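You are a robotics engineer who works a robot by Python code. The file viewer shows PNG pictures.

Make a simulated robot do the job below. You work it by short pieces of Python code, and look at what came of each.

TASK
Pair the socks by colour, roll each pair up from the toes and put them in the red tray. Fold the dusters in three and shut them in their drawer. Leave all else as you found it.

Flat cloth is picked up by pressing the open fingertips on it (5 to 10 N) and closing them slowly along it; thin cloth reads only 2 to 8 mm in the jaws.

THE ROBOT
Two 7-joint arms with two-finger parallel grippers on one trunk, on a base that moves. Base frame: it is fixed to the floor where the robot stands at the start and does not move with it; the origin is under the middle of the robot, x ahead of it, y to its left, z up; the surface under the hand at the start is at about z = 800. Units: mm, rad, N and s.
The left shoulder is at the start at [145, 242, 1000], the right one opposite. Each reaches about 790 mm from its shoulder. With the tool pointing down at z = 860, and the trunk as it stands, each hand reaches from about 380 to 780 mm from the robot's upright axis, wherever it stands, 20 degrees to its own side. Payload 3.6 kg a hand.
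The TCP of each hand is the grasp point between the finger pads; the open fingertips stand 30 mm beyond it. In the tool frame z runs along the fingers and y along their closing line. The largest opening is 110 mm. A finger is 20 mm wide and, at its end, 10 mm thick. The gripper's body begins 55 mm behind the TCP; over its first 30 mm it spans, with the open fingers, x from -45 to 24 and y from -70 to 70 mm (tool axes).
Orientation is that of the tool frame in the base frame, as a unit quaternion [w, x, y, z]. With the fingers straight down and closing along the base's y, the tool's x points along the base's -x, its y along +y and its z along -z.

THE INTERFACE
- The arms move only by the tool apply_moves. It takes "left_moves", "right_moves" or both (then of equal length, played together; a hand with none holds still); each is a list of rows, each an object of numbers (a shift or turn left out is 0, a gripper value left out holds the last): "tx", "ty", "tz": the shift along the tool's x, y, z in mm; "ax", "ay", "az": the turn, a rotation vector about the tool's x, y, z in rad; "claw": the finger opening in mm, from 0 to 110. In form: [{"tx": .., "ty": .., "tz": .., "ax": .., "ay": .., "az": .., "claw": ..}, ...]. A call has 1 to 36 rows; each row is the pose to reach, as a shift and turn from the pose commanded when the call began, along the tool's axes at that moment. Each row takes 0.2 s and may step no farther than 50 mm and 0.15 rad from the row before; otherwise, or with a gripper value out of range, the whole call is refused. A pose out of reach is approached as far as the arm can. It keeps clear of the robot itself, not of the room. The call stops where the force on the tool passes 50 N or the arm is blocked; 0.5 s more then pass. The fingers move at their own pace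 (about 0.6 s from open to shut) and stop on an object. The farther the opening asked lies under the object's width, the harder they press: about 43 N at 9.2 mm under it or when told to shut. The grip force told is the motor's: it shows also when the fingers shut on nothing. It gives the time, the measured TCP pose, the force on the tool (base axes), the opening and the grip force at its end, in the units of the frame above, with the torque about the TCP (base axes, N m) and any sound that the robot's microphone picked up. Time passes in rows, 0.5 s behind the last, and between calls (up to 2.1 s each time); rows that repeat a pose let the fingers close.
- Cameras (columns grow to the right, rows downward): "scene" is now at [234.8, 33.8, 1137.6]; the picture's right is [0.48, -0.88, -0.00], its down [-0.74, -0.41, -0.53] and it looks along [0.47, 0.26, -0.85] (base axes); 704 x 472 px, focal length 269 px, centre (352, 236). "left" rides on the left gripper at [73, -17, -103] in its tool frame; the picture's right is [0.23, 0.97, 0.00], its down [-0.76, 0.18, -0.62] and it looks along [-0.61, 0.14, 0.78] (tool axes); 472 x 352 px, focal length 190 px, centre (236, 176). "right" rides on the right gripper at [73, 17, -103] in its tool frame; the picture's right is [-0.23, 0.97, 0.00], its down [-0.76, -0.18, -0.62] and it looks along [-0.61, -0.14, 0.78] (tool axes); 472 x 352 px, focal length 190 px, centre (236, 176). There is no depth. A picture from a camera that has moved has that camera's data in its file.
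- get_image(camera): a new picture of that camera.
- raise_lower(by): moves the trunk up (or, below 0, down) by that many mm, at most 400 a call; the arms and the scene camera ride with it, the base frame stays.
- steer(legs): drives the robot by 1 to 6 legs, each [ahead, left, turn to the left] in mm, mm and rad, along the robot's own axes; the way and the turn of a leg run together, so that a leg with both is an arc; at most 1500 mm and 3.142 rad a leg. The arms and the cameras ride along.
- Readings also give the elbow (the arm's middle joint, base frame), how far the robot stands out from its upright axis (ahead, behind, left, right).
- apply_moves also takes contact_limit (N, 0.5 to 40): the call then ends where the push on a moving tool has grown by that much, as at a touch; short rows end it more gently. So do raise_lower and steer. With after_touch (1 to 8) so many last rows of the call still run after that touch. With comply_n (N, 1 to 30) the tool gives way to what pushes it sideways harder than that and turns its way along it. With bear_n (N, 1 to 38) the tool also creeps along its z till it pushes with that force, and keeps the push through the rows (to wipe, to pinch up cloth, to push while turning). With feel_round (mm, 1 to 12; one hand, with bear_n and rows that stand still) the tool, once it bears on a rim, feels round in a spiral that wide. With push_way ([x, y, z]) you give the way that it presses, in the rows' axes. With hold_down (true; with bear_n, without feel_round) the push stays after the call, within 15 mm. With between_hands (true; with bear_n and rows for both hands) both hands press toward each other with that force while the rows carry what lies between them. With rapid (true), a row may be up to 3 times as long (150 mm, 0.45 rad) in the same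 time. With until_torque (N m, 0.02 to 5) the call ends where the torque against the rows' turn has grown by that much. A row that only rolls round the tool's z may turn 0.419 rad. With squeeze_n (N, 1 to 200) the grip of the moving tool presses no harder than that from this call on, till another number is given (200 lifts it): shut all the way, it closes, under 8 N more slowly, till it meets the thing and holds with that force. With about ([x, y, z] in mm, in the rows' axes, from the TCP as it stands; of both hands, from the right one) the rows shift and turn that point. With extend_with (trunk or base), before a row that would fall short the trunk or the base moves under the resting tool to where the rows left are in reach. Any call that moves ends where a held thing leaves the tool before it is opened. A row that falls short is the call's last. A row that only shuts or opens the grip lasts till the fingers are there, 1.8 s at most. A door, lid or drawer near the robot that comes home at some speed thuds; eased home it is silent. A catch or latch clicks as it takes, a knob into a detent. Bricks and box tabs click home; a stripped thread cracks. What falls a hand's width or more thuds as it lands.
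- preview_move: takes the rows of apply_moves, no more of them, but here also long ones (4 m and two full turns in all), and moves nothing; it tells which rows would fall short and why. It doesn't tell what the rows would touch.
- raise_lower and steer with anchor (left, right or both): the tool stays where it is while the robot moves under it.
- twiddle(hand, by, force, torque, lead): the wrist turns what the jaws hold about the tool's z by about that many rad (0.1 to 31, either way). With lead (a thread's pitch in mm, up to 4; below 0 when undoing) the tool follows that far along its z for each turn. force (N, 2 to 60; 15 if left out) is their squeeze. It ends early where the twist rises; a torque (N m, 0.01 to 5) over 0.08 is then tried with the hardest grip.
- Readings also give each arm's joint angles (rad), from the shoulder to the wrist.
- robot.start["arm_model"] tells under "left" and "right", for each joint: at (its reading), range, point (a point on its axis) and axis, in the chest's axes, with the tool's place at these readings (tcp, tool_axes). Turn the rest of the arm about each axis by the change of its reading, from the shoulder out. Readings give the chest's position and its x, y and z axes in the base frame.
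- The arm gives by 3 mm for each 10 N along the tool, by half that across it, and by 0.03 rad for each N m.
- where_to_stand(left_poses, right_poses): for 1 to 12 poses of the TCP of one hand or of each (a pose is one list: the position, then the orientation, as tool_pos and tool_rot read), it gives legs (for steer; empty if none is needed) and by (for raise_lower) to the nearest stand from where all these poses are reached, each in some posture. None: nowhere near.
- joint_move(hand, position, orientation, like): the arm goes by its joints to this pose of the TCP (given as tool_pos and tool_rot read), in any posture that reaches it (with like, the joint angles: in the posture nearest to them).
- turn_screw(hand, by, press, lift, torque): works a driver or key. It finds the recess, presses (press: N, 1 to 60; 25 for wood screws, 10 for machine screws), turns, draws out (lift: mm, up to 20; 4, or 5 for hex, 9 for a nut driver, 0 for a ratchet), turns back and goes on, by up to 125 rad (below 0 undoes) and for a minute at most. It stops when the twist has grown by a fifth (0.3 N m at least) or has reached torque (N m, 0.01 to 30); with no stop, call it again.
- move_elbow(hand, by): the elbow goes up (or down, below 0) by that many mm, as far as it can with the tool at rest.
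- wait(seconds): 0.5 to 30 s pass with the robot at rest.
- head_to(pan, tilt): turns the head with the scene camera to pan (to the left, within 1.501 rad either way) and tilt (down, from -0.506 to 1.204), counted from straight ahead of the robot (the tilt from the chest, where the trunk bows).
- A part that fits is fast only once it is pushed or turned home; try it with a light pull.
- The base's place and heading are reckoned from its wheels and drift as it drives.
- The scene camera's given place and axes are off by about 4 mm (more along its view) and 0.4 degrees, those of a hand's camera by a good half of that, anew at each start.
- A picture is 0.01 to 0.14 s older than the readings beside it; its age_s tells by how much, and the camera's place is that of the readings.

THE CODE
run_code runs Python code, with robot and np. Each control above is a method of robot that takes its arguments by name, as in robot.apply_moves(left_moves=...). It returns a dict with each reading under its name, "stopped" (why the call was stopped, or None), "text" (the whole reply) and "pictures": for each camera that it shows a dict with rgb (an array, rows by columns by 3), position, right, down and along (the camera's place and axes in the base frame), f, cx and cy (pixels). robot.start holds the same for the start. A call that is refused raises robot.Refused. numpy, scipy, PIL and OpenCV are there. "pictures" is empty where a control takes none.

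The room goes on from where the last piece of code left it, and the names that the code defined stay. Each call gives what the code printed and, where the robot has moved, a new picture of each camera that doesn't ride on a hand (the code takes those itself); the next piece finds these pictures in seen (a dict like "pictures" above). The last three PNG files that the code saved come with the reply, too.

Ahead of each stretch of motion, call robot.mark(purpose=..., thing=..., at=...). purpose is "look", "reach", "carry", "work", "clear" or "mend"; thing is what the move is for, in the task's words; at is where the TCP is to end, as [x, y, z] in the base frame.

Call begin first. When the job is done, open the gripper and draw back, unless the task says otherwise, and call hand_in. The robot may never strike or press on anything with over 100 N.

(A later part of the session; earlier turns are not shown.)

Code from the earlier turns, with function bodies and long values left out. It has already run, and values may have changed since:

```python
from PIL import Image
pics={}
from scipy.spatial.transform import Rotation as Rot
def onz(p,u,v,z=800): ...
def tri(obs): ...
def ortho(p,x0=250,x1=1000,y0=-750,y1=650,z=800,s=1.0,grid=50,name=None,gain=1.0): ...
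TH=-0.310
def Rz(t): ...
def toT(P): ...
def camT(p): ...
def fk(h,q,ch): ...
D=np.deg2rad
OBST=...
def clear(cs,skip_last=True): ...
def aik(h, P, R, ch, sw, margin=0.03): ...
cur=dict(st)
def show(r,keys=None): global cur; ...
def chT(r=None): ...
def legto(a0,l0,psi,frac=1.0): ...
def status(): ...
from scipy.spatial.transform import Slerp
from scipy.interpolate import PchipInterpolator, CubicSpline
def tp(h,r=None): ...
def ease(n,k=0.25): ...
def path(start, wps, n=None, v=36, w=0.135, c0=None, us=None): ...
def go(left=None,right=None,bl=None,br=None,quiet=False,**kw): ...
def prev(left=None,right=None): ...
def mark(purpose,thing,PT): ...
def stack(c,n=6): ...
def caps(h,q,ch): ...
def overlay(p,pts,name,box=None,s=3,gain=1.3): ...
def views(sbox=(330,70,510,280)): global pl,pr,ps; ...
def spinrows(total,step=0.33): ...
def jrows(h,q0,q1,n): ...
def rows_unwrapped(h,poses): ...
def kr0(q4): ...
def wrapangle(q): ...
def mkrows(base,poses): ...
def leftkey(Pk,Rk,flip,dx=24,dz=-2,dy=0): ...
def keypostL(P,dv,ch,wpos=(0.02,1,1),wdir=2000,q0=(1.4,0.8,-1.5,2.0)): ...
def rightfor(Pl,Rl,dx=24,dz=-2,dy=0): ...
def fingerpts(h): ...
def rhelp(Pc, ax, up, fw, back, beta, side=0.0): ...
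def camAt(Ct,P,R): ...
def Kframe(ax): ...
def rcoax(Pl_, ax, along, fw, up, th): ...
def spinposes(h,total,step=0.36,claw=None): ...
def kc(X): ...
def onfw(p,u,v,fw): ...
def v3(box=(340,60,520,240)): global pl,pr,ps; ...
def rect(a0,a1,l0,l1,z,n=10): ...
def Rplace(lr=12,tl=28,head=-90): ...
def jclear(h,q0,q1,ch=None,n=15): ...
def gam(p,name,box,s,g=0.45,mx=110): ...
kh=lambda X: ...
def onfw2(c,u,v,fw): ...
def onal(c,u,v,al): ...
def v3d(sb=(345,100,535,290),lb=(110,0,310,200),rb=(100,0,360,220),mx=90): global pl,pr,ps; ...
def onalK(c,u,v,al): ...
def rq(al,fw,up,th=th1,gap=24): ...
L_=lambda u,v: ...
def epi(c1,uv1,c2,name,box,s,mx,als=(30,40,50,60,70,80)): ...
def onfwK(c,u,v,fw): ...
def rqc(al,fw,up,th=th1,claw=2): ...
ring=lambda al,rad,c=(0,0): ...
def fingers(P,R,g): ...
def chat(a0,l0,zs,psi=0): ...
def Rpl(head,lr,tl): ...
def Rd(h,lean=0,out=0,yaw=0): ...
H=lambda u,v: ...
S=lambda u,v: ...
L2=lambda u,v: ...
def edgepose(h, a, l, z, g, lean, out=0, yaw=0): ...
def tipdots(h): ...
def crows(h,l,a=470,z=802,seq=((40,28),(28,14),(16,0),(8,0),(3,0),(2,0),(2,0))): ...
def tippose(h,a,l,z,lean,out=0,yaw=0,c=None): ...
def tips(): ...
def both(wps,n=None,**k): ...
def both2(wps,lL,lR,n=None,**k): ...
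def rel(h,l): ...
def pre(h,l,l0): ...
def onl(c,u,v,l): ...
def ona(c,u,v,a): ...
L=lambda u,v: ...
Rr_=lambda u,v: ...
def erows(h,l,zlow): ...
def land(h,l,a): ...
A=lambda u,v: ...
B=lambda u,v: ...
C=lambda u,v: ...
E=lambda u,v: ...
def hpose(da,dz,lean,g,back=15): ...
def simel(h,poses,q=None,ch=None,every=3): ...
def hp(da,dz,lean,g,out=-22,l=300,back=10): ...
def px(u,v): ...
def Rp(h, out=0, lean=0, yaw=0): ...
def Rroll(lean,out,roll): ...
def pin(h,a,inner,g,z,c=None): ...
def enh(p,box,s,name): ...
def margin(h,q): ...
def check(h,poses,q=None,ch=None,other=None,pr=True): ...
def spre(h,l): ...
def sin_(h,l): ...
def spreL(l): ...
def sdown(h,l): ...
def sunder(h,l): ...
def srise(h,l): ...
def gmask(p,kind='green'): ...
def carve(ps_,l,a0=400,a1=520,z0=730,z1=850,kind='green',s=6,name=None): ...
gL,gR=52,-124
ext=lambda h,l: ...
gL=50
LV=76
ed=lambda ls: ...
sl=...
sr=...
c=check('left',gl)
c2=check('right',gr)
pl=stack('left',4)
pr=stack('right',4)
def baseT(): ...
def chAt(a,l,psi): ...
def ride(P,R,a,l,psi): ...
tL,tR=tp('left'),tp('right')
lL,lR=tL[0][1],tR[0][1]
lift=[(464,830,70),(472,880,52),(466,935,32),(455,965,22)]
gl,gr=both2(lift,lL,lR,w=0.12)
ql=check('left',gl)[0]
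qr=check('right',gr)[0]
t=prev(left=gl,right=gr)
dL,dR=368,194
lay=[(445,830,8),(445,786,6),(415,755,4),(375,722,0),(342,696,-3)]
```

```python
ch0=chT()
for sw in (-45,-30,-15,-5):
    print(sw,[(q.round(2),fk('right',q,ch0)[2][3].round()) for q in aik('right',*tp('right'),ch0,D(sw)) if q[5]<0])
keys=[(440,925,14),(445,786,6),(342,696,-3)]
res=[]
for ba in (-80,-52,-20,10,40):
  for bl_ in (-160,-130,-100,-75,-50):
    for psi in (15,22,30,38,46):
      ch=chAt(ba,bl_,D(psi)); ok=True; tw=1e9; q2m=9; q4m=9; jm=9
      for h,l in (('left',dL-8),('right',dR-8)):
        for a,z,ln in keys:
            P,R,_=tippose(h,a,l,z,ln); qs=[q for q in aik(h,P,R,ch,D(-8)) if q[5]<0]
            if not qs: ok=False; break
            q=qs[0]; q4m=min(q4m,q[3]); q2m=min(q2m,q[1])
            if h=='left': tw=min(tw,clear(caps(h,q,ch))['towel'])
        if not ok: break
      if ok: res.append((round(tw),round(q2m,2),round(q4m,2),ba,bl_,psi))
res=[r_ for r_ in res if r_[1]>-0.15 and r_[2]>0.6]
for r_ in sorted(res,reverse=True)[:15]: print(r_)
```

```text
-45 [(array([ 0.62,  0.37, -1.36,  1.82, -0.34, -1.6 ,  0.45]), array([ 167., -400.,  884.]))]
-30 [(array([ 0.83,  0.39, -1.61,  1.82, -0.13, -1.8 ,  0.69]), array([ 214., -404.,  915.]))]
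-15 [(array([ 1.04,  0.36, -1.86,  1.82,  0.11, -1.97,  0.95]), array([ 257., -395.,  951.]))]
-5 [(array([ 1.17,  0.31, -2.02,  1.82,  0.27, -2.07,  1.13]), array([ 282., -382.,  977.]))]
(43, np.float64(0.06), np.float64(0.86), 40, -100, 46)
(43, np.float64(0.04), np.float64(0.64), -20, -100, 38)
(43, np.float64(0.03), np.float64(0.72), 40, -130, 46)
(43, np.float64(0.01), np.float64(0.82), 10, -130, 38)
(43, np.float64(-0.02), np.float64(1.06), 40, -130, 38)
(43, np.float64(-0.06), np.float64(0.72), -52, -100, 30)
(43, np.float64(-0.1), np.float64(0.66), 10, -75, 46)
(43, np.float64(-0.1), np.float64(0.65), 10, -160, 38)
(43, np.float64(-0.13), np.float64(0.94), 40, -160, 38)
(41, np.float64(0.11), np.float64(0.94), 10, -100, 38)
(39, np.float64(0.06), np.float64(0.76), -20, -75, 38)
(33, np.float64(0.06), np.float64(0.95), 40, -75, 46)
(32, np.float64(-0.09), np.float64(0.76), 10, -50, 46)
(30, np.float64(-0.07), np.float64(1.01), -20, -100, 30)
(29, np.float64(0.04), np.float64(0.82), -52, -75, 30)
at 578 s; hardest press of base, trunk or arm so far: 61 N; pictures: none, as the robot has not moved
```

```python
mark('carry','green duster',tp('right')[0])
r=robot.move_elbow(hand='right',by=105); show(r)
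tL,tR=tp('left'),tp('right'); lL,lR=tL[0][1],tR[0][1]
lift=[(463,828,70),(470,872,54),(466,918,36),(457,942,24)]
gl,gr=both2(lift,lL,lR,w=0.12)
c=check('left',gl); c2=check('right',gr); t=prev(left=gl,right=gr)
assert c[1]<1 and c2[1]<1 and min(c[3],c2[3])>-0.1 and 'every row' in t
mark('carry','green duster',gl[-1][0])
r=go(left=gl,right=gr,squeeze_n=20); status()
pl=stack('left',4); pr=stack('right',4); ps=stack('scene',4)
overlay(pl,[],'hl.png',s=2,gain=1.6); overlay(pr,[],'hr.png',s=2,gain=1.6); overlay(ps,[],'s0.png',box=(300,100,560,320),s=4,gain=1.4)
```

```text
t 579.7 stopped: None
left T [431.2  49.8 811.8] F [-0.5 -1.6  1.2] gap 3.0 grip 43.4 q [ 1.15  0.55 -1.98  1.95  0.07 -1.91  1.02] elb [253. 310. 986.]
right T [ 430.3 -124.1  806.7] F [ 1.3  2.  -0.4] gap 3.0 grip 43.1 q [ 1.11  0.34 -1.94  1.82  0.19 -2.02  1.03] elb [ 270. -389.  965.]
['hardest press of base, trunk or arm so far: 61 N', 'stops so far: 1']
chk left 10 err 0.0 jmargin (0.31, 4) q2min 0.56 swivel (-4, -2, -2) {'drawer': 45, 'dsideR': 29} [ 1.68  0.63 -1.54  2.06  1.7  -1.86  0.45]
chk right 10 err 0.0 jmargin (0.43, 4) q2min 0.35 swivel (-15, -10, -14) {} [ 1.52  0.4  -1.35  1.95  1.74 -2.14  0.62]
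preview: every row is in reach
t 582.3 stopped: None
left T [445.5  49.  969.9] F [ 0.2 -2.2  0.2] gap 3.4 grip 21.9 q [ 1.68  0.62 -1.52  2.06  1.7  -1.87  0.45] elb [ 297.  330. 1136.]
right T [ 444.  -123.7  969.3] F [ 0.8  2.1 -0.4] gap 3.4 grip 22.6 q [ 1.53  0.4  -1.37  1.96  1.73 -2.13  0.62] elb [ 325. -406. 1095.]
["left joints allow a turn about the tool's z of: [3.491, -2.443]", "right joints allow a turn about the tool's z of: [2.443, -3.84]", 'hardest press of base, trunk or arm so far: 61 N', 'stops so far: 1']
left swivel -3 {'shelf': 263, 'tray': 276, 'brL': 432, 'brR': 408, 'wallL': 208, 'wallB': 505, 'table': 219, 'towel': 113, 'rail': 128, 'drawer': 238, 'handle': 343, 'dsideR': 176, 'dsideL': 342}
right swivel -13 {'shelf': 265, 'tray': 278, 'brL': 537, 'brR': 374, 'wallL': 664, 'wallB': 506, 'table': 218, 'towel': 569, 'rail': 578, 'drawer': 311, 'handle': 454, 'dsideR': 276, 'dsideL': 624}
gap 53 base [-53. -75.   0.] 0.008
at 583 s; hardest press of base, trunk or arm so far: 61 N; pictures: scene, hl.png, hr.png, s0.png
```

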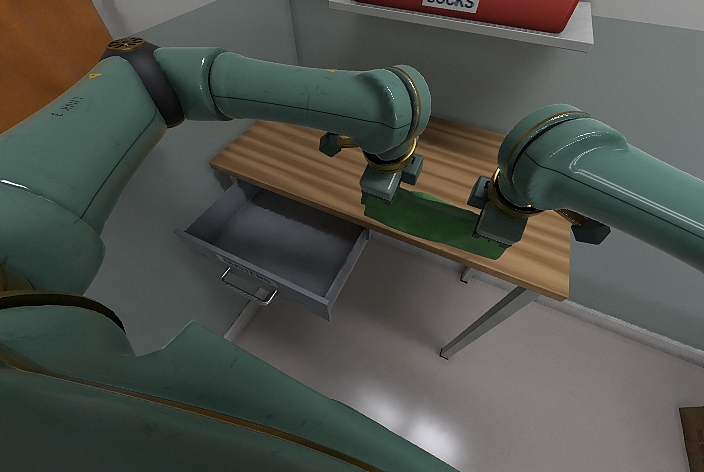

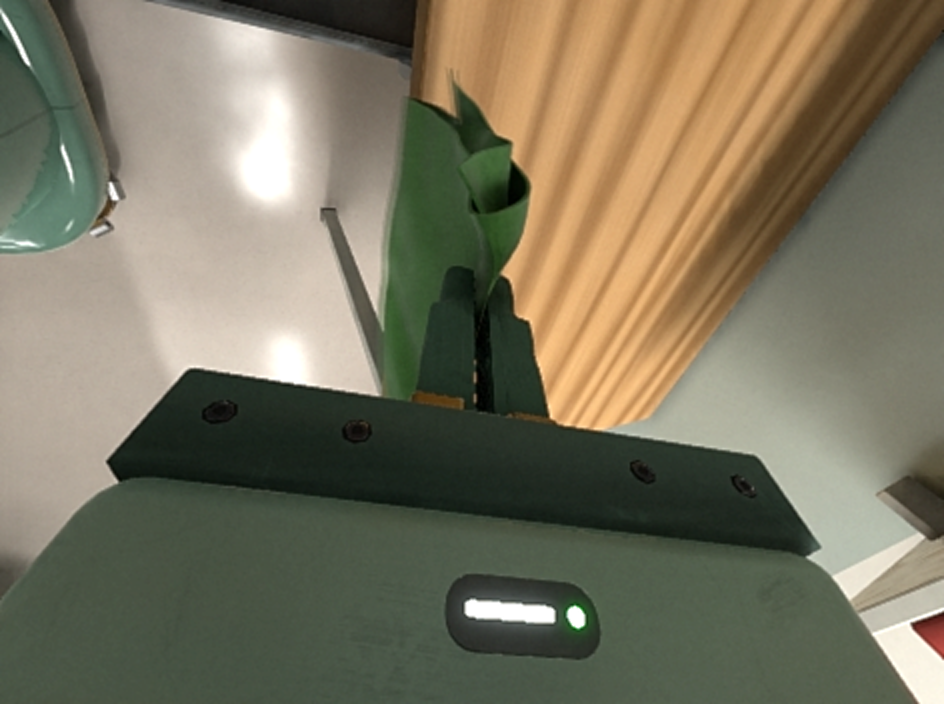

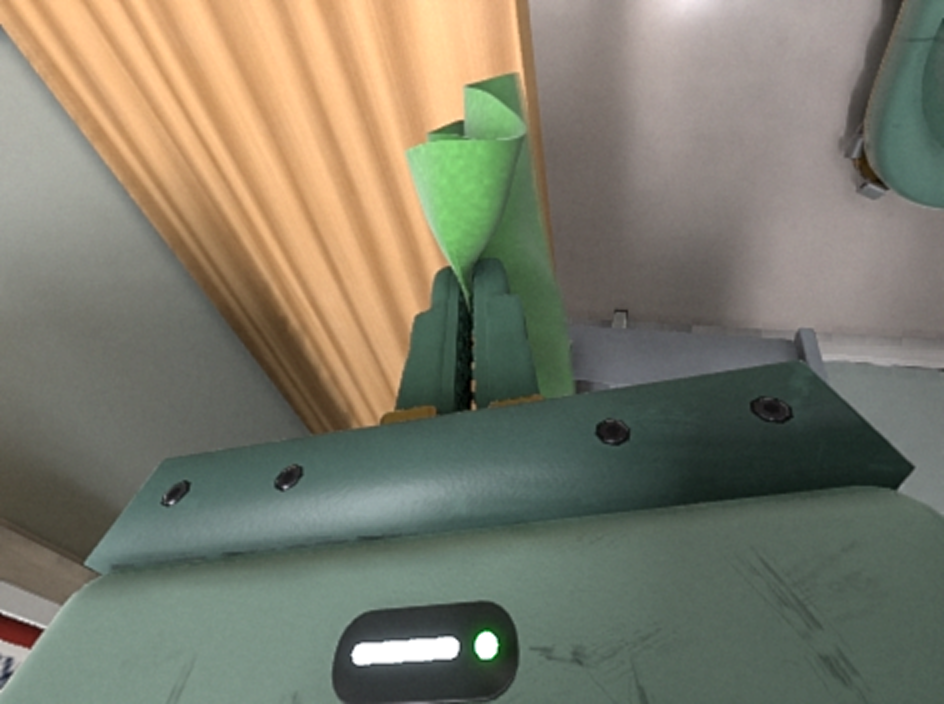

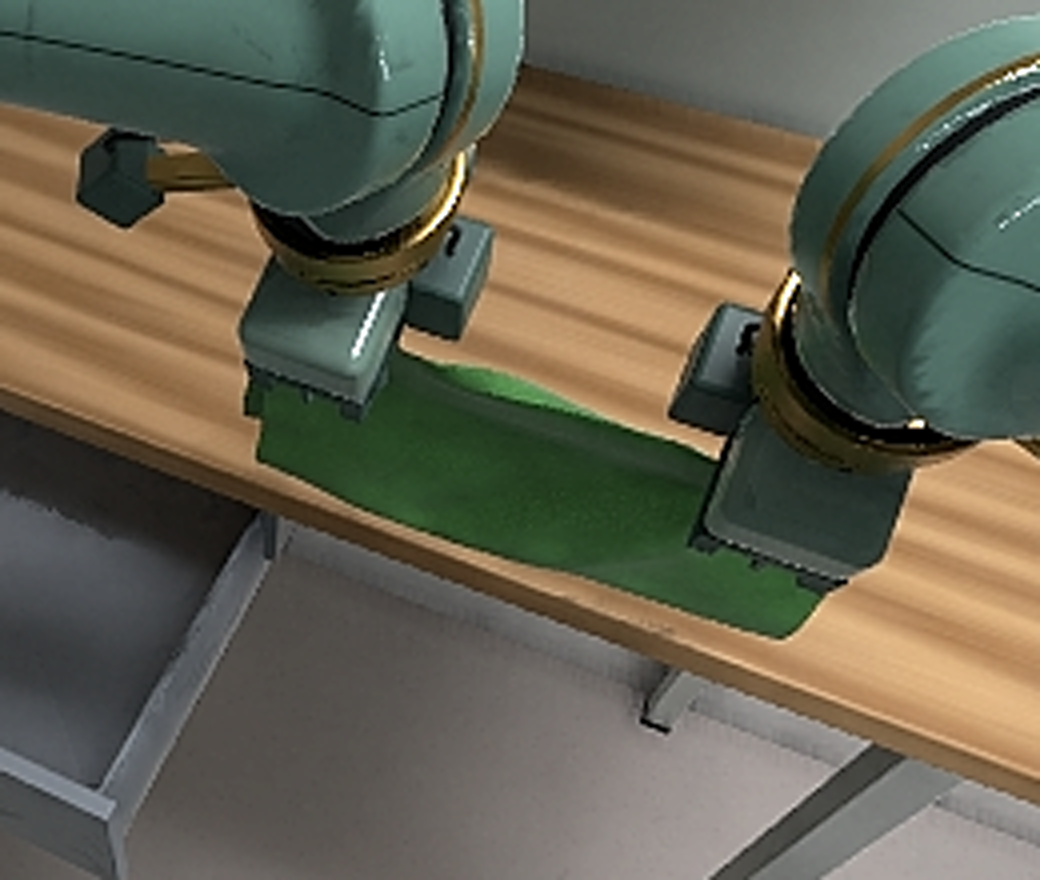

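```python
Image.fromarray(np.hstack([carve([pl,ps],60,420,540,790,970,s=4),carve([pr,ps],-135,420,540,790,970,s=4)])).save('c.png')
tgt=(15,-122,D(38))
for f in (0.5,0.8,1.0):
    a0,l0,p0=baseT(); chx=chAt(a0+(tgt[0]-a0)*f,l0+(tgt[1]-l0)*f,p0+(tgt[2]-p0)*f)
    print(f,[{k:v for k,v in clear(caps(h,np.array(cur[h+'_joint angles']),chx)).items() if v<90} for h in ('left','right')])
mark('carry','green duster',ride(*tp('left'),*tgt)[0])
r=robot.steer(legs=[legto(*tgt)]); show(r); status()
pl=stack('left',4); pr=stack('right',4); ps=stack('scene',4)
overlay(pl,[],'hl.png',s=2,gain=1.6); overlay(pr,[],'hr.png',s=2,gain=1.6)
```

```text
0.5 [{'towel': 45, 'rail': 68}, {}]
0.8 [{'towel': 30, 'rail': 55}, {}]
1.0 [{'towel': 30, 'rail': 56}, {}]
t 585.6 stopped: None
left T [343.1 273.4 969.8] F [ 1.3 -2.   0. ] gap 3.2 grip 22.3 q [ 1.67  0.62 -1.52  2.06  1.7  -1.87  0.45] elb [  57.  411. 1136.]
right T [445.5 133.6 970. ] F [-0.8  2.1 -0.6] gap 3.2 grip 22.5 q [ 1.53  0.4  -1.37  1.95  1.74 -2.13  0.62] elb [ 518. -164. 1096.]
['hardest press of base, trunk or arm so far: 61 N', 'stops so far: 1']
left swivel -3 {'shelf': 366, 'tray': 379, 'brL': 477, 'brR': 601, 'wallL': 127, 'wallB': 609, 'table': 259, 'towel': 32, 'rail': 57, 'drawer': 176, 'handle': 242, 'dsideR': 231, 'dsideL': 273}
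right swivel -13 {'shelf': 169, 'tray': 184, 'brL': 396, 'brR': 280, 'wallL': 427, 'wallB': 412, 'table': 212, 'towel': 332, 'rail': 360, 'drawer': 232, 'handle': 305, 'dsideR': 169, 'dsideL': 392}
gap 53 base [  13. -119.    0.] 0.649
at 586 s; hardest press of base, trunk or arm so far: 61 N; pictures: scene, c.png, hl.png, hr.png
```

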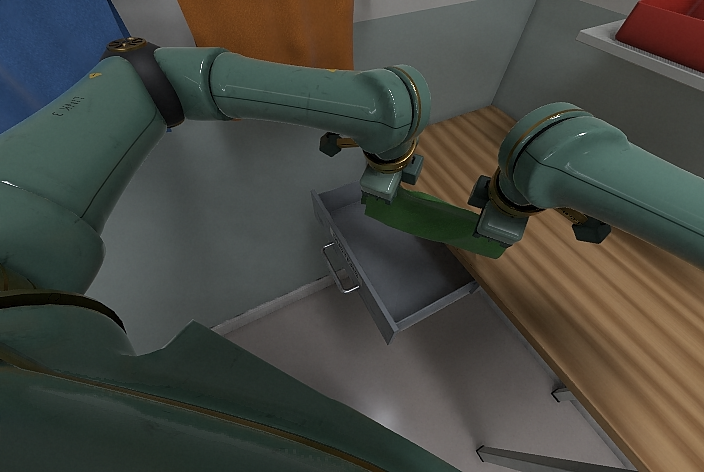

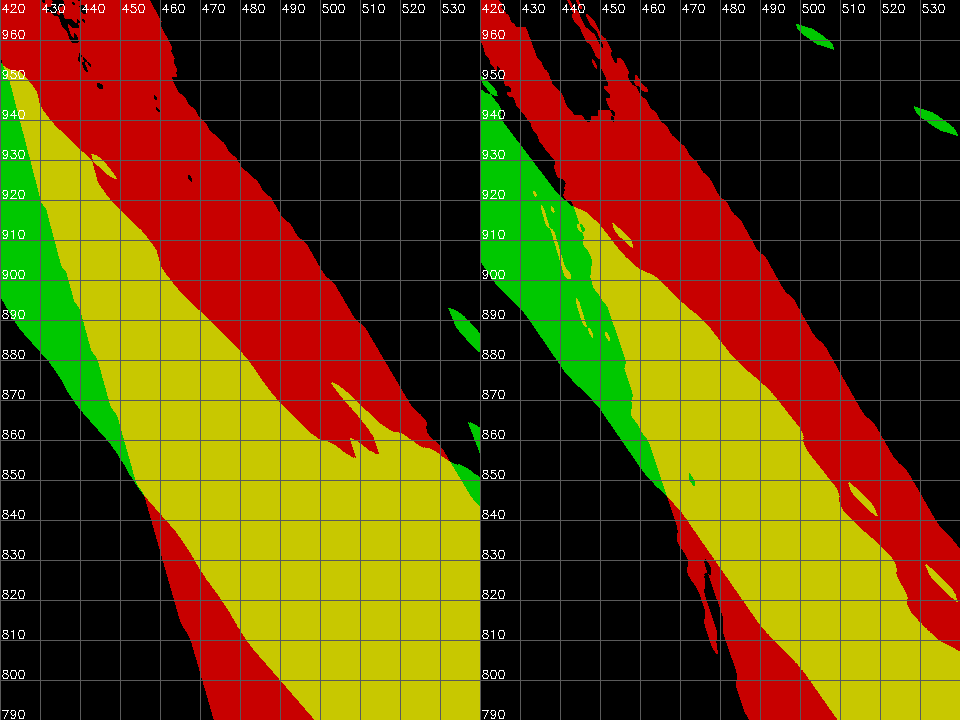

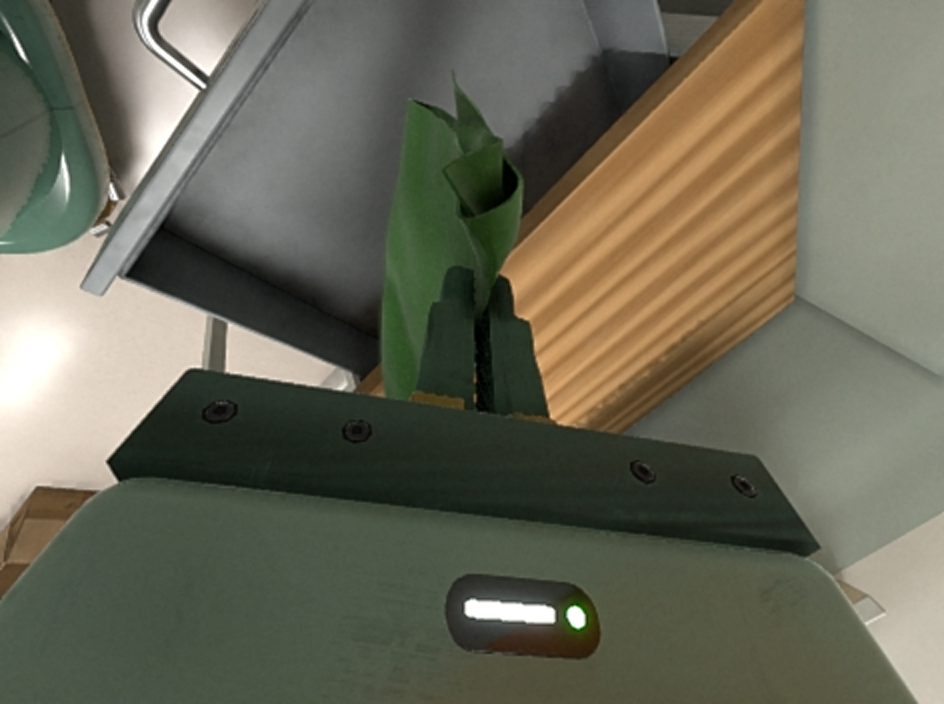

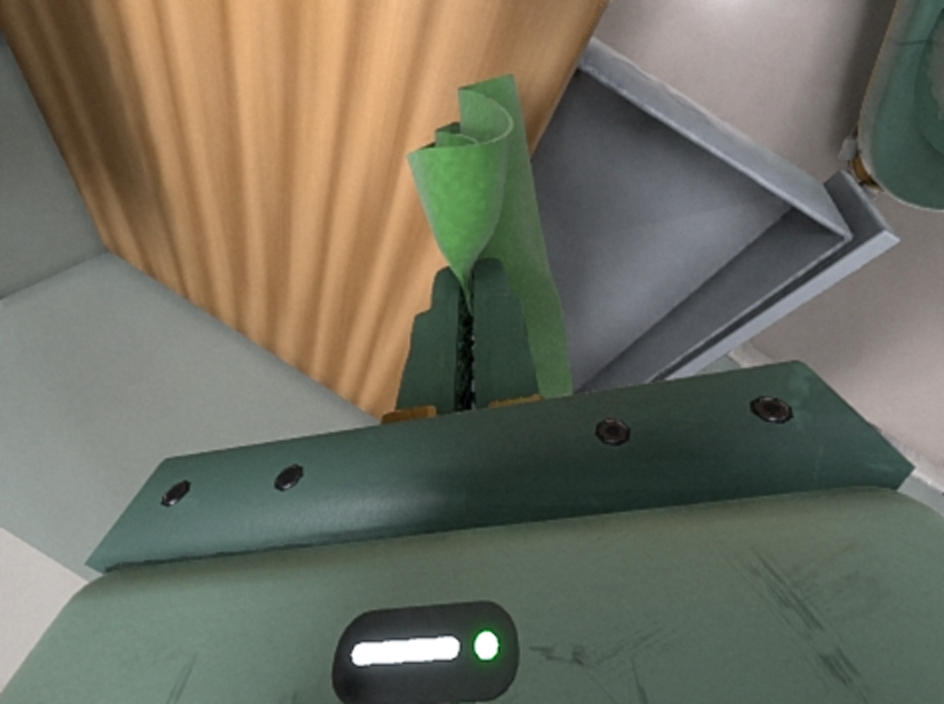

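```python
hl_,hr_=camT(pl),camT(pr)
print('L panel top R out',onz(hl_,82/2,288/2,775).round(),'in',onz(hl_,102/2,294/2,775).round(),'panel in L',onz(hl_,300/2,2/2,775).round(),'box corner',onz(hl_,122/2,275/2,770).round(),'floor corner',[onz(hl_,165/2,228/2,z).round() for z in (672,678,684)])
print('L table edge',onz(hl_,540/2,225/2,802).round(),onz(hl_,760/2,8/2,802).round())
print('R panel top R out',onz(hr_,898/2,238/2,775).round(),'box corner',onz(hr_,848/2,238/2,770).round(),'floor corner',[onz(hr_,792/2,206/2,z).round() for z in (672,678,684)],'table edge',onz(hr_,606/2,5/2,802).round(),onz(hr_,535/2,150/2,802).round())
pT=camT(ps); print('S',onz(pT,394,331,775).round(),onz(pT,311,192,775).round())
def tipnow(h):
    P,R=tp(h); return P+30*R[:,2]
print(tipnow('left').round(1),tipnow('right').round(1),np.linalg.norm(tipnow('left')-tipnow('right')))
def pairpath(wps,half,n=None,**k):
    # wps: (a,l,z,lean,yaw) of the point midway between both fingertips; rigid pair
    tl,tr=tipnow('left'),tipnow('right'); m=(tl+tr)/2; d=tl-tr; yaw0=np.degrees(np.arctan2(-d[0],d[1])); R=tp('left')[1]
    zz=Rz(D(-yaw0))@R[:,2]; lean0=np.degrees(np.arctan2(zz[0],-zz[2])); h0=np.hypot(d[0],d[1])/2
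    X=np.array([[*m,lean0,yaw0,h0]]+[list(w)+[half] if len(w)==5 else list(w) for w in wps],float)
    v=k.get('v',36); wv=np.degrees(k.get('w',0.12))
    seg=np.array([max((np.linalg.norm(b[:3]-a[:3])+abs(D(b[4]-a[4]))*half*0.7)/v,np.hypot(b[3]-a[3],b[4]-a[4])/wv,0.3) for a,b in zip(X[:-1],X[1:])])
    u=np.r_[0,np.cumsum(seg)]/seg.sum(); f=PchipInterpolator(u,X)
    def gen(n):
        out={'left':[],'right':[]}
        for x in f(np.clip(ease(n),0,1)):
            for h,sg in (('left',1),('right',-1)):
                t_=x[:3]+sg*x[5]*(Rz(D(x[4]))@[0,1,0]); out[h].append(tippose(h,*t_,x[3],0,x[4]))
        return out['left'],out['right']
    if n: return gen(n)
    for n in range(2,80):
        gl,gr=gen(n); ok=True
        for h,g in (('left',gl),('right',gr)):
            PP=np.array([tp(h)[0]]+[x[0] for x in g]); RR=[tp(h)[1]]+[x[1] for x in g]
            if np.linalg.norm(np.diff(PP,axis=0),axis=1).max()>v or max(Rot.from_matrix(RR[i].T@RR[i+1]).magnitude() for i in range(n))>D(wv): ok=False
        if ok: return gl,gr
```

```text
L panel top R out [269.  97. 775.] in [279.  98. 775.] panel in L [276. 313. 775.] box corner [282. 114. 770.] floor corner [array([296., 111., 672.]), array([296., 114., 678.]), array([295., 117., 684.])]
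L table edge [477. 339. 802.] [478. 549. 802.]
R panel top R out [269.  84. 775.] box corner [284.  97. 770.] floor corner [array([282., 118., 672.]), array([285., 117., 678.]), array([287., 116., 684.])] table edge [476.  64. 802.] [476. 137. 802.]
S [264.  98. 775.] [264. 514. 775.]
[353.  280.6 942.4] [455.3 140.8 942.6] 173.21056473060986
at 586 s; hardest press of base, trunk or arm so far: 61 N; pictures: none, as the robot has not moved
```

```python
half=86.3
wps=[(425,258,925,16,12),(436,273,860,9,0),(443,273,802,6,0),(445,273,775,5,0),(420,273,751,3,0),(380,273,720,0,0),(345,273,697,-3,0)]
gl,gr=pairpath(wps,half,v=28,w=0.11)
c=check('left',gl); c2=check('right',gr); t=prev(left=gl,right=gr)
assert c[1]<1 and c2[1]<1 and min(c[3],c2[3])>-0.1 and c[4]['towel']>15 and 'every row' in t
mark('carry','green duster',gl[-1][0])
r=go(left=gl,right=gr)
pl=stack('left',4); pr=stack('right',4); ps=stack('scene',4)
overlay(pl,[],'hl.png',s=2,gain=2.2); overlay(pr,[],'hr.png',s=2,gain=2); overlay(ps,[],'s0.png',box=(300,150,520,350),s=5,gain=1.8)
```

```text
chk left 19 err 0.0 jmargin (0.48, 4) q2min 0.24 swivel (-14, -4, -9) {'table': 23, 'towel': 30, 'rail': 59, 'drawer': 12, 'handle': 66, 'dsideL': 70} [ 1.23  0.42 -1.46  1.13  1.66 -1.59 -1.  ]
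chk right 19 err 0.0 jmargin (0.41, 2) q2min 0.01 swivel (-24, -9, -24) {'table': 23, 'drawer': 12, 'handle': 78, 'dsideR': 46} [ 1.13  0.01 -1.49  1.21  1.53 -1.69  0.8 ]
preview: every row is in reach
t 590.3 stopped: None
left T [346.9 359.3 726.5] F [-0.  -1.5  0.2] gap 3.2 grip 22.1 q [ 1.22  0.42 -1.44  1.14  1.65 -1.6  -1.  ] elb [  81.  359. 1008.]
right T [346.7 187.2 726.9] F [ 0.   1.2 -0.3] gap 3.2 grip 22.6 q [ 1.13  0.01 -1.49  1.22  1.53 -1.69  0.8 ] elb [416. -90. 976.]
["left joints allow a turn about the tool's z of: [1.92, -4.014]", "right joints allow a turn about the tool's z of: [2.094, -3.665]", 'hardest press of base, trunk or arm so far: 61 N', 'stops so far: 1']
at 590 s; hardest press of base, trunk or arm so far: 61 N; pictures: scene, hl.png, hr.png, s0.png
```

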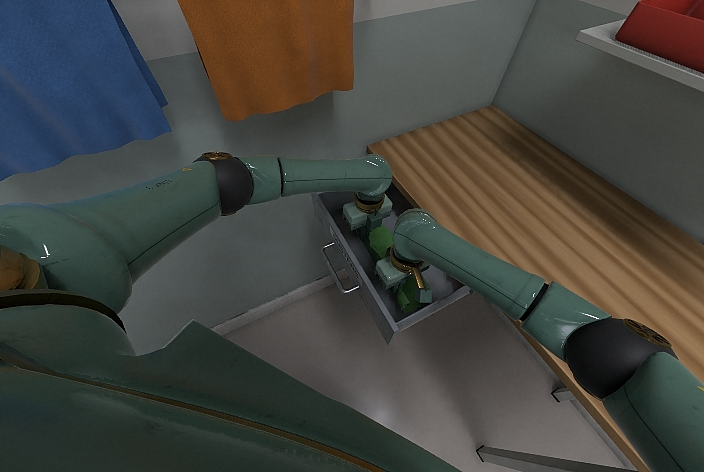

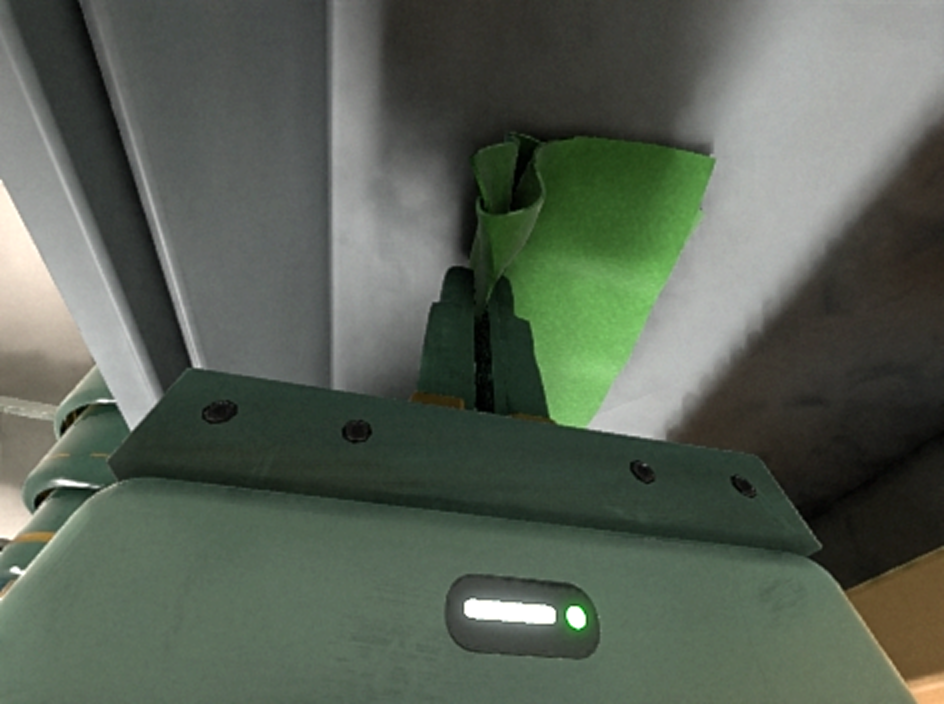

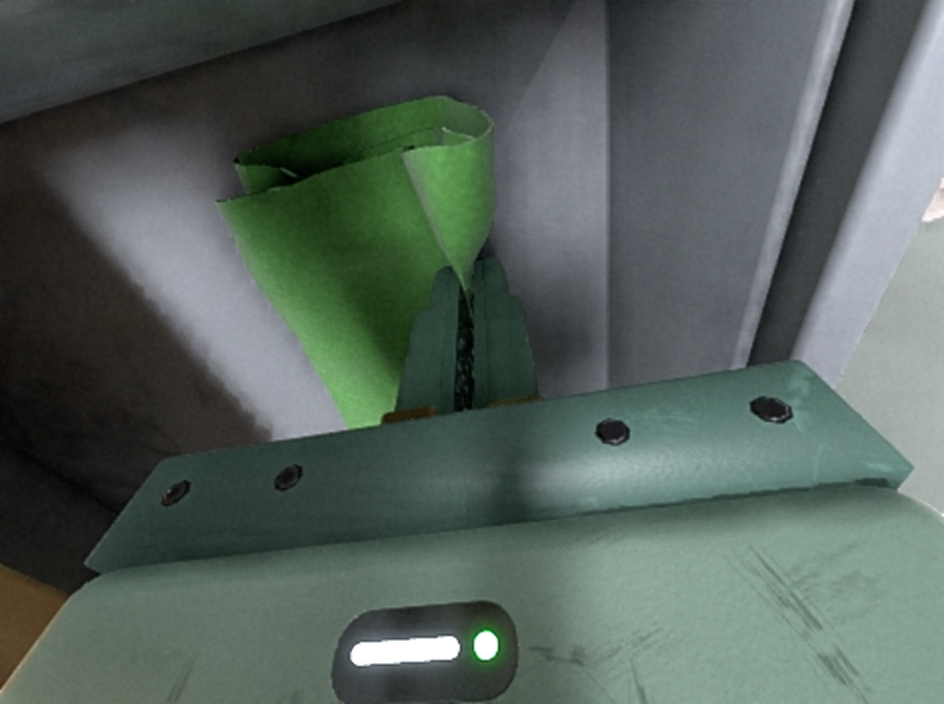

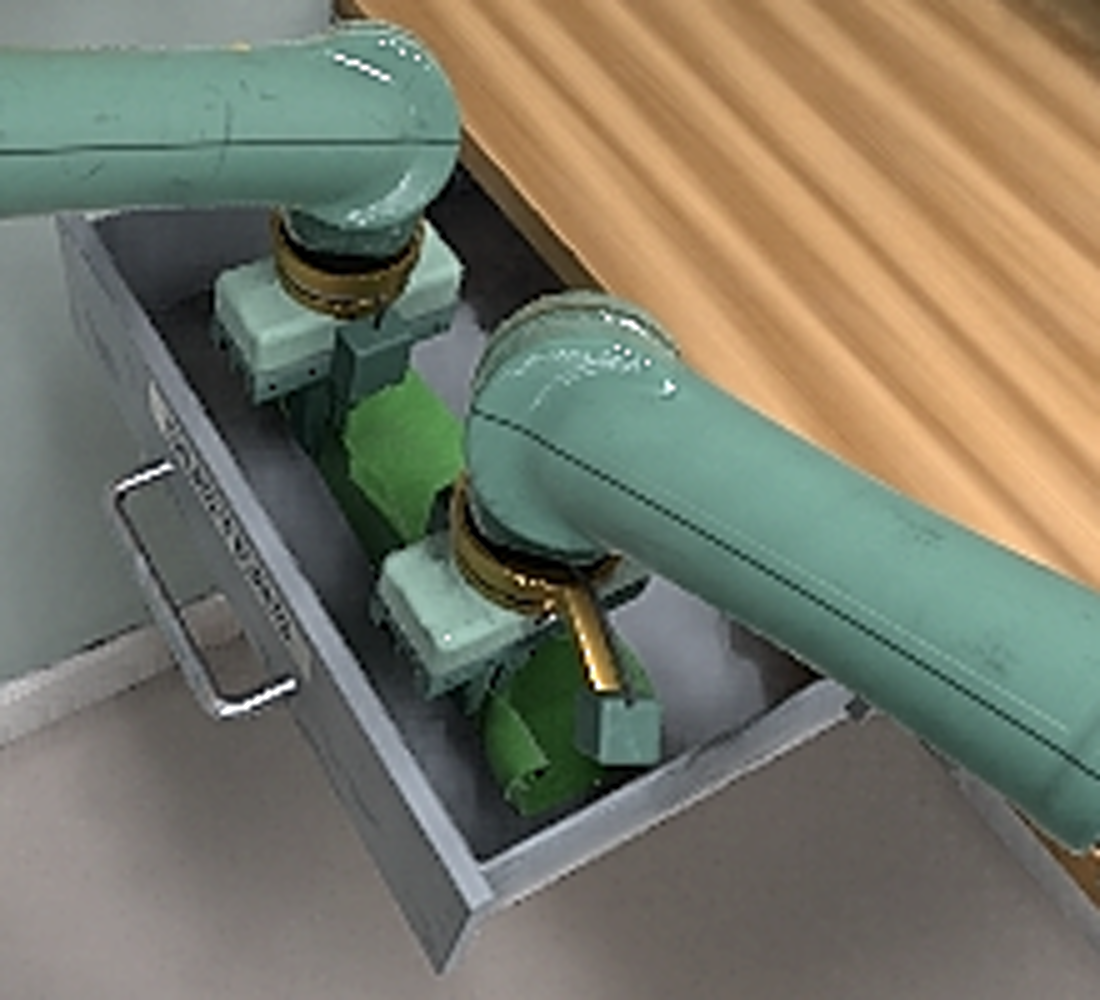

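```python
def relD(h,l,a=345,z=697,yaw=0):
    return [tippose(h,a+da,l,z+dz,ln,c=c) for da,dz,ln,c in [(-1,0,-3,16),(-5,1,-3,30),(-8,6,-3,32),(-11,18,-3,30),(-11,40,-2,30),(-6,72,0,30),(4,108,4,30),(14,140,8,30),(20,158,10,30)]]
gl=relD('left',359.3); gr=relD('right',186.7)
c=check('left',gl); c2=check('right',gr); t=prev(left=gl,right=gr)
assert c[1]<1 and c2[1]<1 and min(c[3],c2[3])>-0.1 and c[4]['towel']>15 and 'every row' in t
mark('clear','green duster',gl[-1][0])
r=go(left=gl,right=gr,squeeze_n=200)
pl=stack('left',4); pr=stack('right',4); ps=stack('scene',4)
a=ortho(camT(pl),280,480,270,460,688,3.6,20,gain=2); b=ortho(camT(pr),280,480,100,290,688,3.6,20,gain=1.8)
Image.fromarray(np.hstack([a,b])).save('o.png')
overlay(pl,[],'hl.png',box=(130,40,370,220),s=4,gain=2.2); overlay(pr,[],'hr.png',box=(100,40,340,220),s=4,gain=2)
```

```text
chk left 9 err 0.0 jmargin (0.83, 2) q2min 0.43 swivel (-11, -9, -11) {'table': 42, 'towel': 36, 'drawer': 11, 'handle': 56, 'dsideL': 70} [ 1.41  0.64 -1.34  1.58  1.78 -1.71 -0.78]
chk right 9 err 0.0 jmargin (0.41, 2) q2min 0.01 swivel (-24, -12, -12) {'table': 42, 'drawer': 11, 'handle': 69, 'dsideR': 46} [ 1.48  0.04 -1.53  1.55  1.86 -2.08  1.27]
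preview: every row is in reach
t 592.7 stopped: None
left T [359.4 359.1 884.9] F [ 0.2 -0.3  0.1] gap 30.2 grip 0.1 q [ 1.43  0.65 -1.36  1.59  1.79 -1.7  -0.78] elb [  42.  408. 1076.]
right T [360.  185.8 884.2] F [ 0.   0.6 -0.7] gap 29.6 grip 0.0 q [ 1.49  0.05 -1.54  1.56  1.87 -2.07  1.26] elb [ 461.  -72. 1075.]
["left joints allow a turn about the tool's z of: [2.269, -3.84]", "right joints allow a turn about the tool's z of: [2.443, -4.538]", 'hardest press of base, trunk or arm so far: 61 N', 'stops so far: 1']
at 593 s; hardest press of base, trunk or arm so far: 61 N; pictures: scene, o.png, hl.png, hr.png
```

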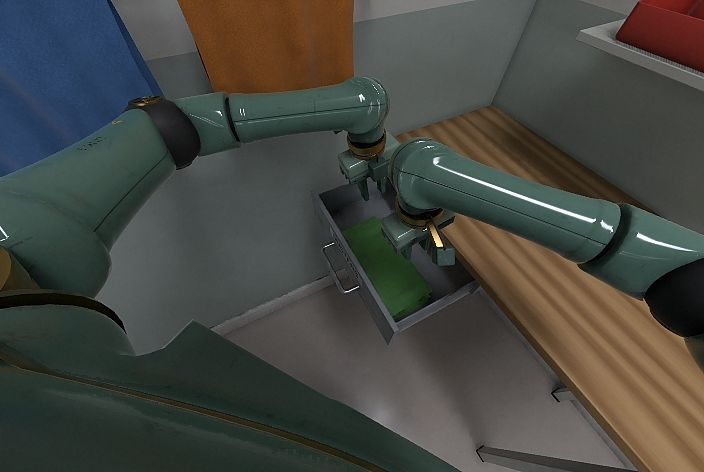

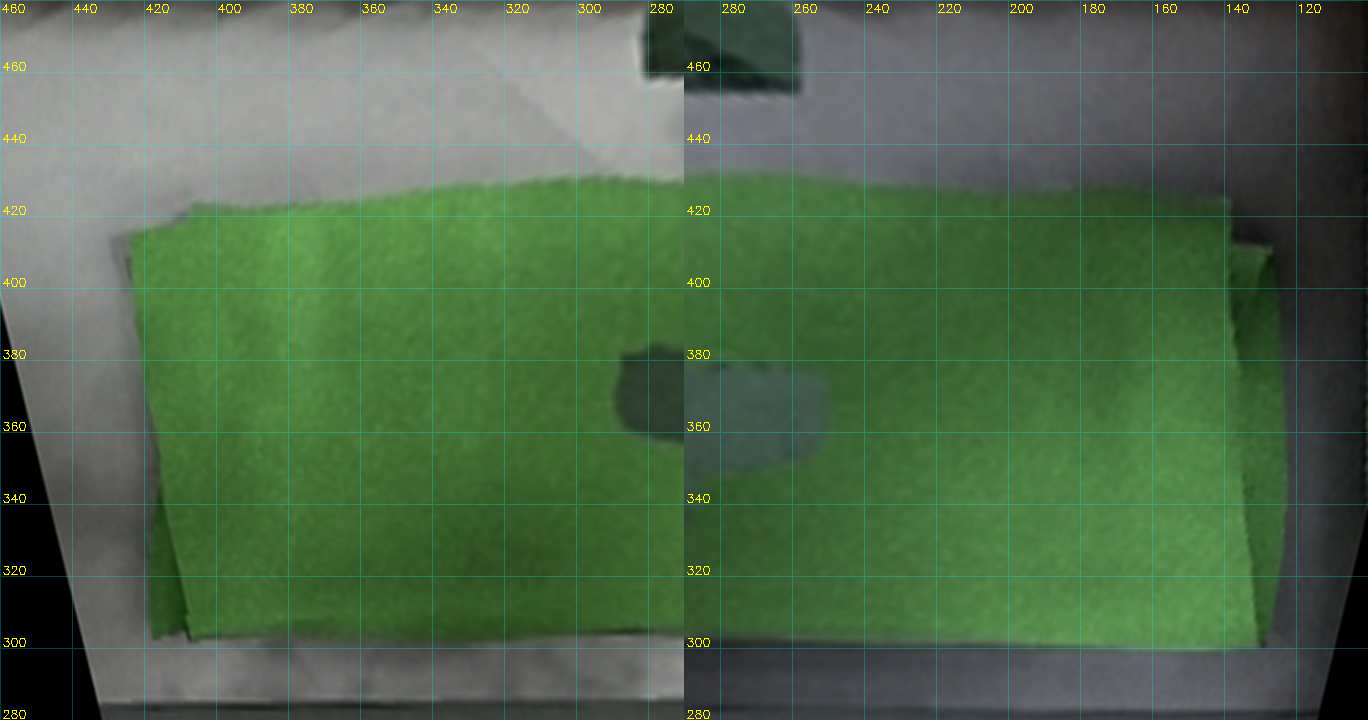

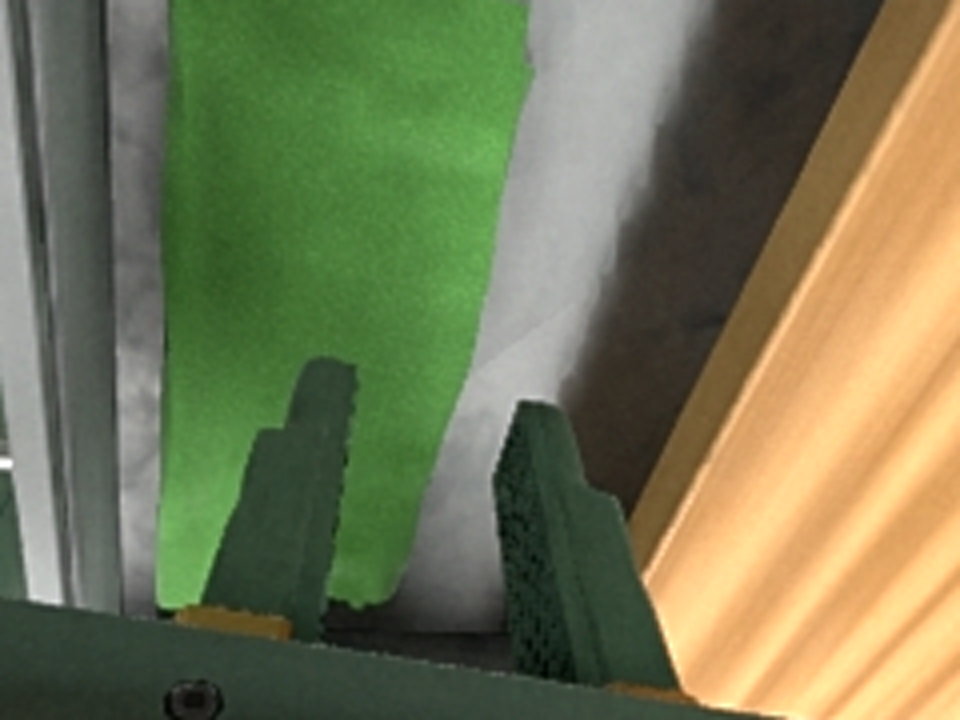

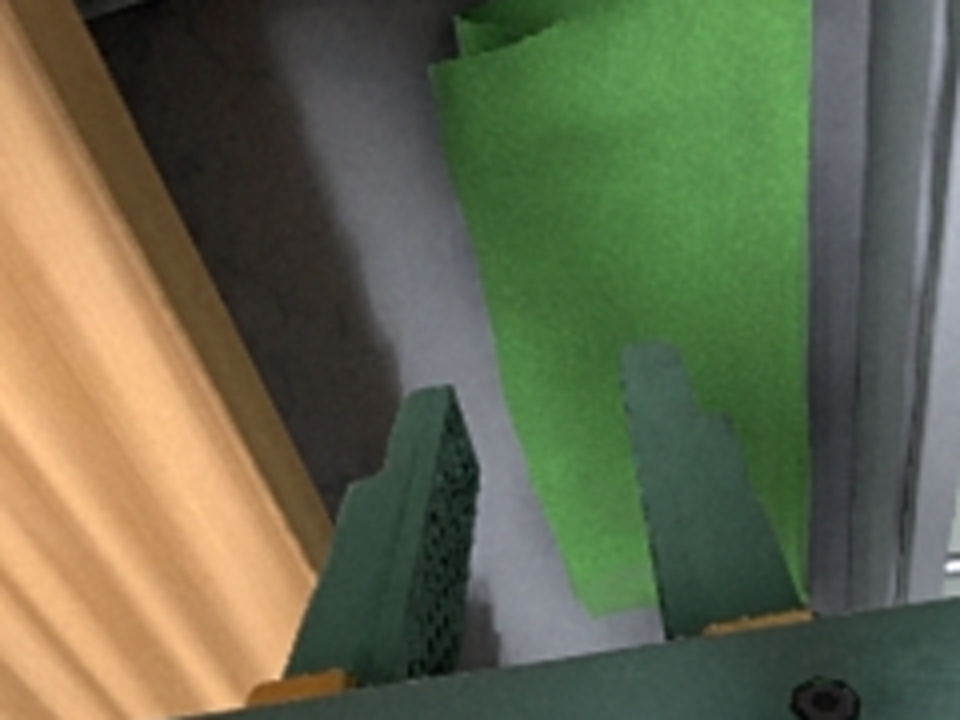

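```python
pics['s37']=ps
R1=camT(pics['rail1']); S37=camT(ps); DR=camT(pics['drawer'])
print('orange right-bottom',tri([(R1,793/2,746/2),(S37,353,89.5),(DR,98,147)]))
print('orange left-bottom',tri([(R1,535/2,781/2),(S37,225,119)]))
print('blue right-bottom',tri([(R1,429/2,793/2),(S37,171,131)]),'back',tri([(R1,447/2,741/2),(S37,167,104)]))
print(R1['position'].round(),S37['position'].round(),DR['position'].round())
stand=(58,-70,D(70))
def unride(P,R,a,l,psi):
    a0,l0,p0=baseT(); Rr=Rz(p0-psi); return Rr@(np.asarray(P)-[a,l,0])+[a0,l0,0],Rr@R
oL,oR=137,367
tg={h:tippose(h,a,425,985,118,0,90) for h,a in (('left',oL),('right',oR))}
for h in ('left','right'):
    P,R=unride(tg[h][0],tg[h][1],*stand); print(h,P.round(),R[:,2].round(2))
    g=path(tp(h),[(P,R,56)],c0=30,w=0.145)
    q=check(h,g)[0]; simel(h,g,every=4)
    ch=chAt(*stand); print(' at stand',{k:v for k,v in clear(caps(h,q,ch)).items() if v<90})
    check(h,path(tg[h][:2],[tippose(h,oL if h=='left' else oR,520,1020,128,0,90)]),q=q,ch=ch)
```

```text
orange right-bottom (array([ 371.21441528,  483.38087726, 1035.62526268]), [4.236291633930832, 3.927259839597356, 2.8458503894097835])
orange left-bottom (array([ 126.22459066,  480.22238997, 1044.00575811]), [2.6103293205712736, 2.6103293205711853])
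blue right-bottom (array([  41.1802759 ,  479.94724523, 1047.28894289]), [3.2706385999322447, 3.270638599932368]) back (array([  53.1370332 ,  499.90183846, 1079.36391461]), [3.9498757527482304, 3.949875752748183])
[ 171.   20. 1374.] [ 123.    0. 1299.] [ 217.  -39. 1299.]
left [333. 231. 971.] [0.48 0.74 0.47]
chk left 18 err 0.0 jmargin (0.27, 4) q2min 0.34 swivel (-34, -11, -34) {'towel': 28, 'drawer': 53, 'dsideR': 59} [ 0.84  0.34 -1.54  1.84 -0.53 -2.33  0.76]
0 [359. 357. 886.] elb [  36.  409. 1075.] wr [ 320.  353. 1072.] err 0.0 0.0 [ 1.42  0.66 -1.36  1.63  1.74 -1.68 -0.75] {'towel': 34}
4 [353. 330. 905.] elb [-1.000e+00  4.150e+02  1.058e+03] wr [ 256.  282. 1060.] err 0.0 0.0 [ 1.32  0.77 -1.37  2.02  1.18 -1.56 -0.33] {'towel': 28}
8 [346. 295. 928.] elb [  -5.  393. 1005.] wr [ 207.  195. 1008.] err 0.0 0.0 [ 1.11  0.71 -1.43  2.24  0.46 -1.81  0.18] {'towel': 50}
12 [339. 261. 951.] elb [ 15. 344. 946.] wr [206. 126. 937.] err 0.0 0.0 [ 0.93  0.52 -1.53  2.12 -0.16 -2.12  0.5 ] {'drawer': 88}
16 [334. 234. 969.] elb [ 39. 300. 917.] wr [238.  92. 885.] err 0.0 0.0 [ 0.84  0.35 -1.54  1.87 -0.51 -2.32  0.73] {'drawer': 57, 'dsideR': 63}
17 [333. 231. 971.] elb [ 41. 296. 915.] wr [242.  90. 882.] err 0.0 0.0 [ 0.84  0.34 -1.54  1.84 -0.53 -2.33  0.76] {'drawer': 53, 'dsideR': 59}
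 at stand {'towel': 77}
chk left 4 err 0.0 jmargin (0.56, 6) q2min 0.35 swivel (-30, -19, -19) {'wallL': 74, 'towel': -14} [ 1.04  0.39 -1.53  1.6  -0.57 -2.16  0.88]
right [526. 106. 971.] [0.48 0.74 0.47]
chk right 18 err 0.0 jmargin (0.1, 3) q2min 0.06 swivel (-10, 38, 38) {'table': 34} [ 1.66  0.46 -2.46  1.83 -0.23 -2.17  1.64]
0 [363. 184. 886.] elb [ 462.  -74. 1076.] wr [ 325.  181. 1072.] err 0.0 0.0 [ 1.49  0.06 -1.55  1.59  1.84 -2.07  1.27] {}
4 [398. 167. 904.] elb [ 485. -103. 1082.] wr [ 301.  120. 1060.] err 0.0 0.0 [ 1.52  0.17 -1.66  1.88  1.48 -2.13  1.35] {}
8 [443. 146. 928.] elb [ 507. -146. 1083.] wr [ 303.   46. 1008.] err 0.0 0.0 [ 1.54  0.33 -1.89  2.1   0.87 -2.15  1.36] {}
12 [488. 125. 951.] elb [ 523. -178. 1102.] wr [354. -10. 937.] err 0.0 0.0 [ 1.63  0.43 -2.25  2.07  0.21 -2.1   1.45] {'table': 74}
16 [523. 108. 969.] elb [ 527. -191. 1107.] wr [428. -33. 886.] err 0.0 0.0 [ 1.66  0.46 -2.45  1.85 -0.2  -2.16  1.62] {'table': 41}
17 [526. 106. 971.] elb [ 527. -192. 1107.] wr [435. -35. 882.] err 0.0 0.0 [ 1.66  0.46 -2.46  1.83 -0.23 -2.17  1.64] {'table': 34}
 at stand {'table': 78, 'towel': 77, 'drawer': 83}
chk right 4 err 0.0 jmargin (0.12, 3) q2min 0.26 swivel (38, 38, 38) {'wallL': 74, 'table': 79, 'towel': -14} [ 1.63  0.26 -2.38  1.36 -0.25 -2.03  1.77]
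at 593 s; hardest press of base, trunk or arm so far: 61 N; pictures: none, as the robot has not moved
```

```python
OBST['towel']=([-260,478,1010],[400,610,1240]); OBST['rail']=([-280,478,1210],[460,610,1240])
oL,oR=140,360
tg={h:tippose(h,a,400,1000,118,0,90) for h,a in (('left',oL),('right',oR))}
G={}
for h in ('left','right'):
    P,R=unride(tg[h][0],tg[h][1],*stand); P0,R0=tp(h)
    mid=Slerp([0,1],Rot.from_matrix([R0,R]))(0.3).as_matrix()
    G[h]=path(tp(h),[((P0*0.6+P*0.4)+([10,-15,10] if h=='left' else [0,0,15]),mid,40),(P,R,56)],c0=30,n=19)
    c=check(h,G[h]); q=c[0]
    for f in (0.33,0.66,1):
        a0,l0,p0=baseT(); chx=chAt(a0+(stand[0]-a0)*f,l0+(stand[1]-l0)*f,p0+(stand[2]-p0)*f)
        print('   ',f,{k:v for k,v in clear(caps(h,q,chx)).items() if v<70})
t=prev(left=G['left'],right=G['right'])
```

```text
chk left 19 err 0.0 jmargin (0.21, 4) q2min 0.31 swivel (-28, -10, -28) {'towel': 2, 'drawer': 73} [ 0.95  0.31 -1.68  1.91 -0.25 -2.65  0.92]
    0.33 {}
    0.66 {}
    1 {}
chk right 19 err 0.0 jmargin (0.11, 3) q2min 0.06 swivel (-10, 35, 35) {'table': 56} [ 1.68  0.51 -2.45  1.96 -0.25 -2.2   1.58]
    0.33 {'table': 59}
    0.66 {}
    1 {}
preview: every row is in reach
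at 593 s; hardest press of base, trunk or arm so far: 61 N; pictures: scene
```

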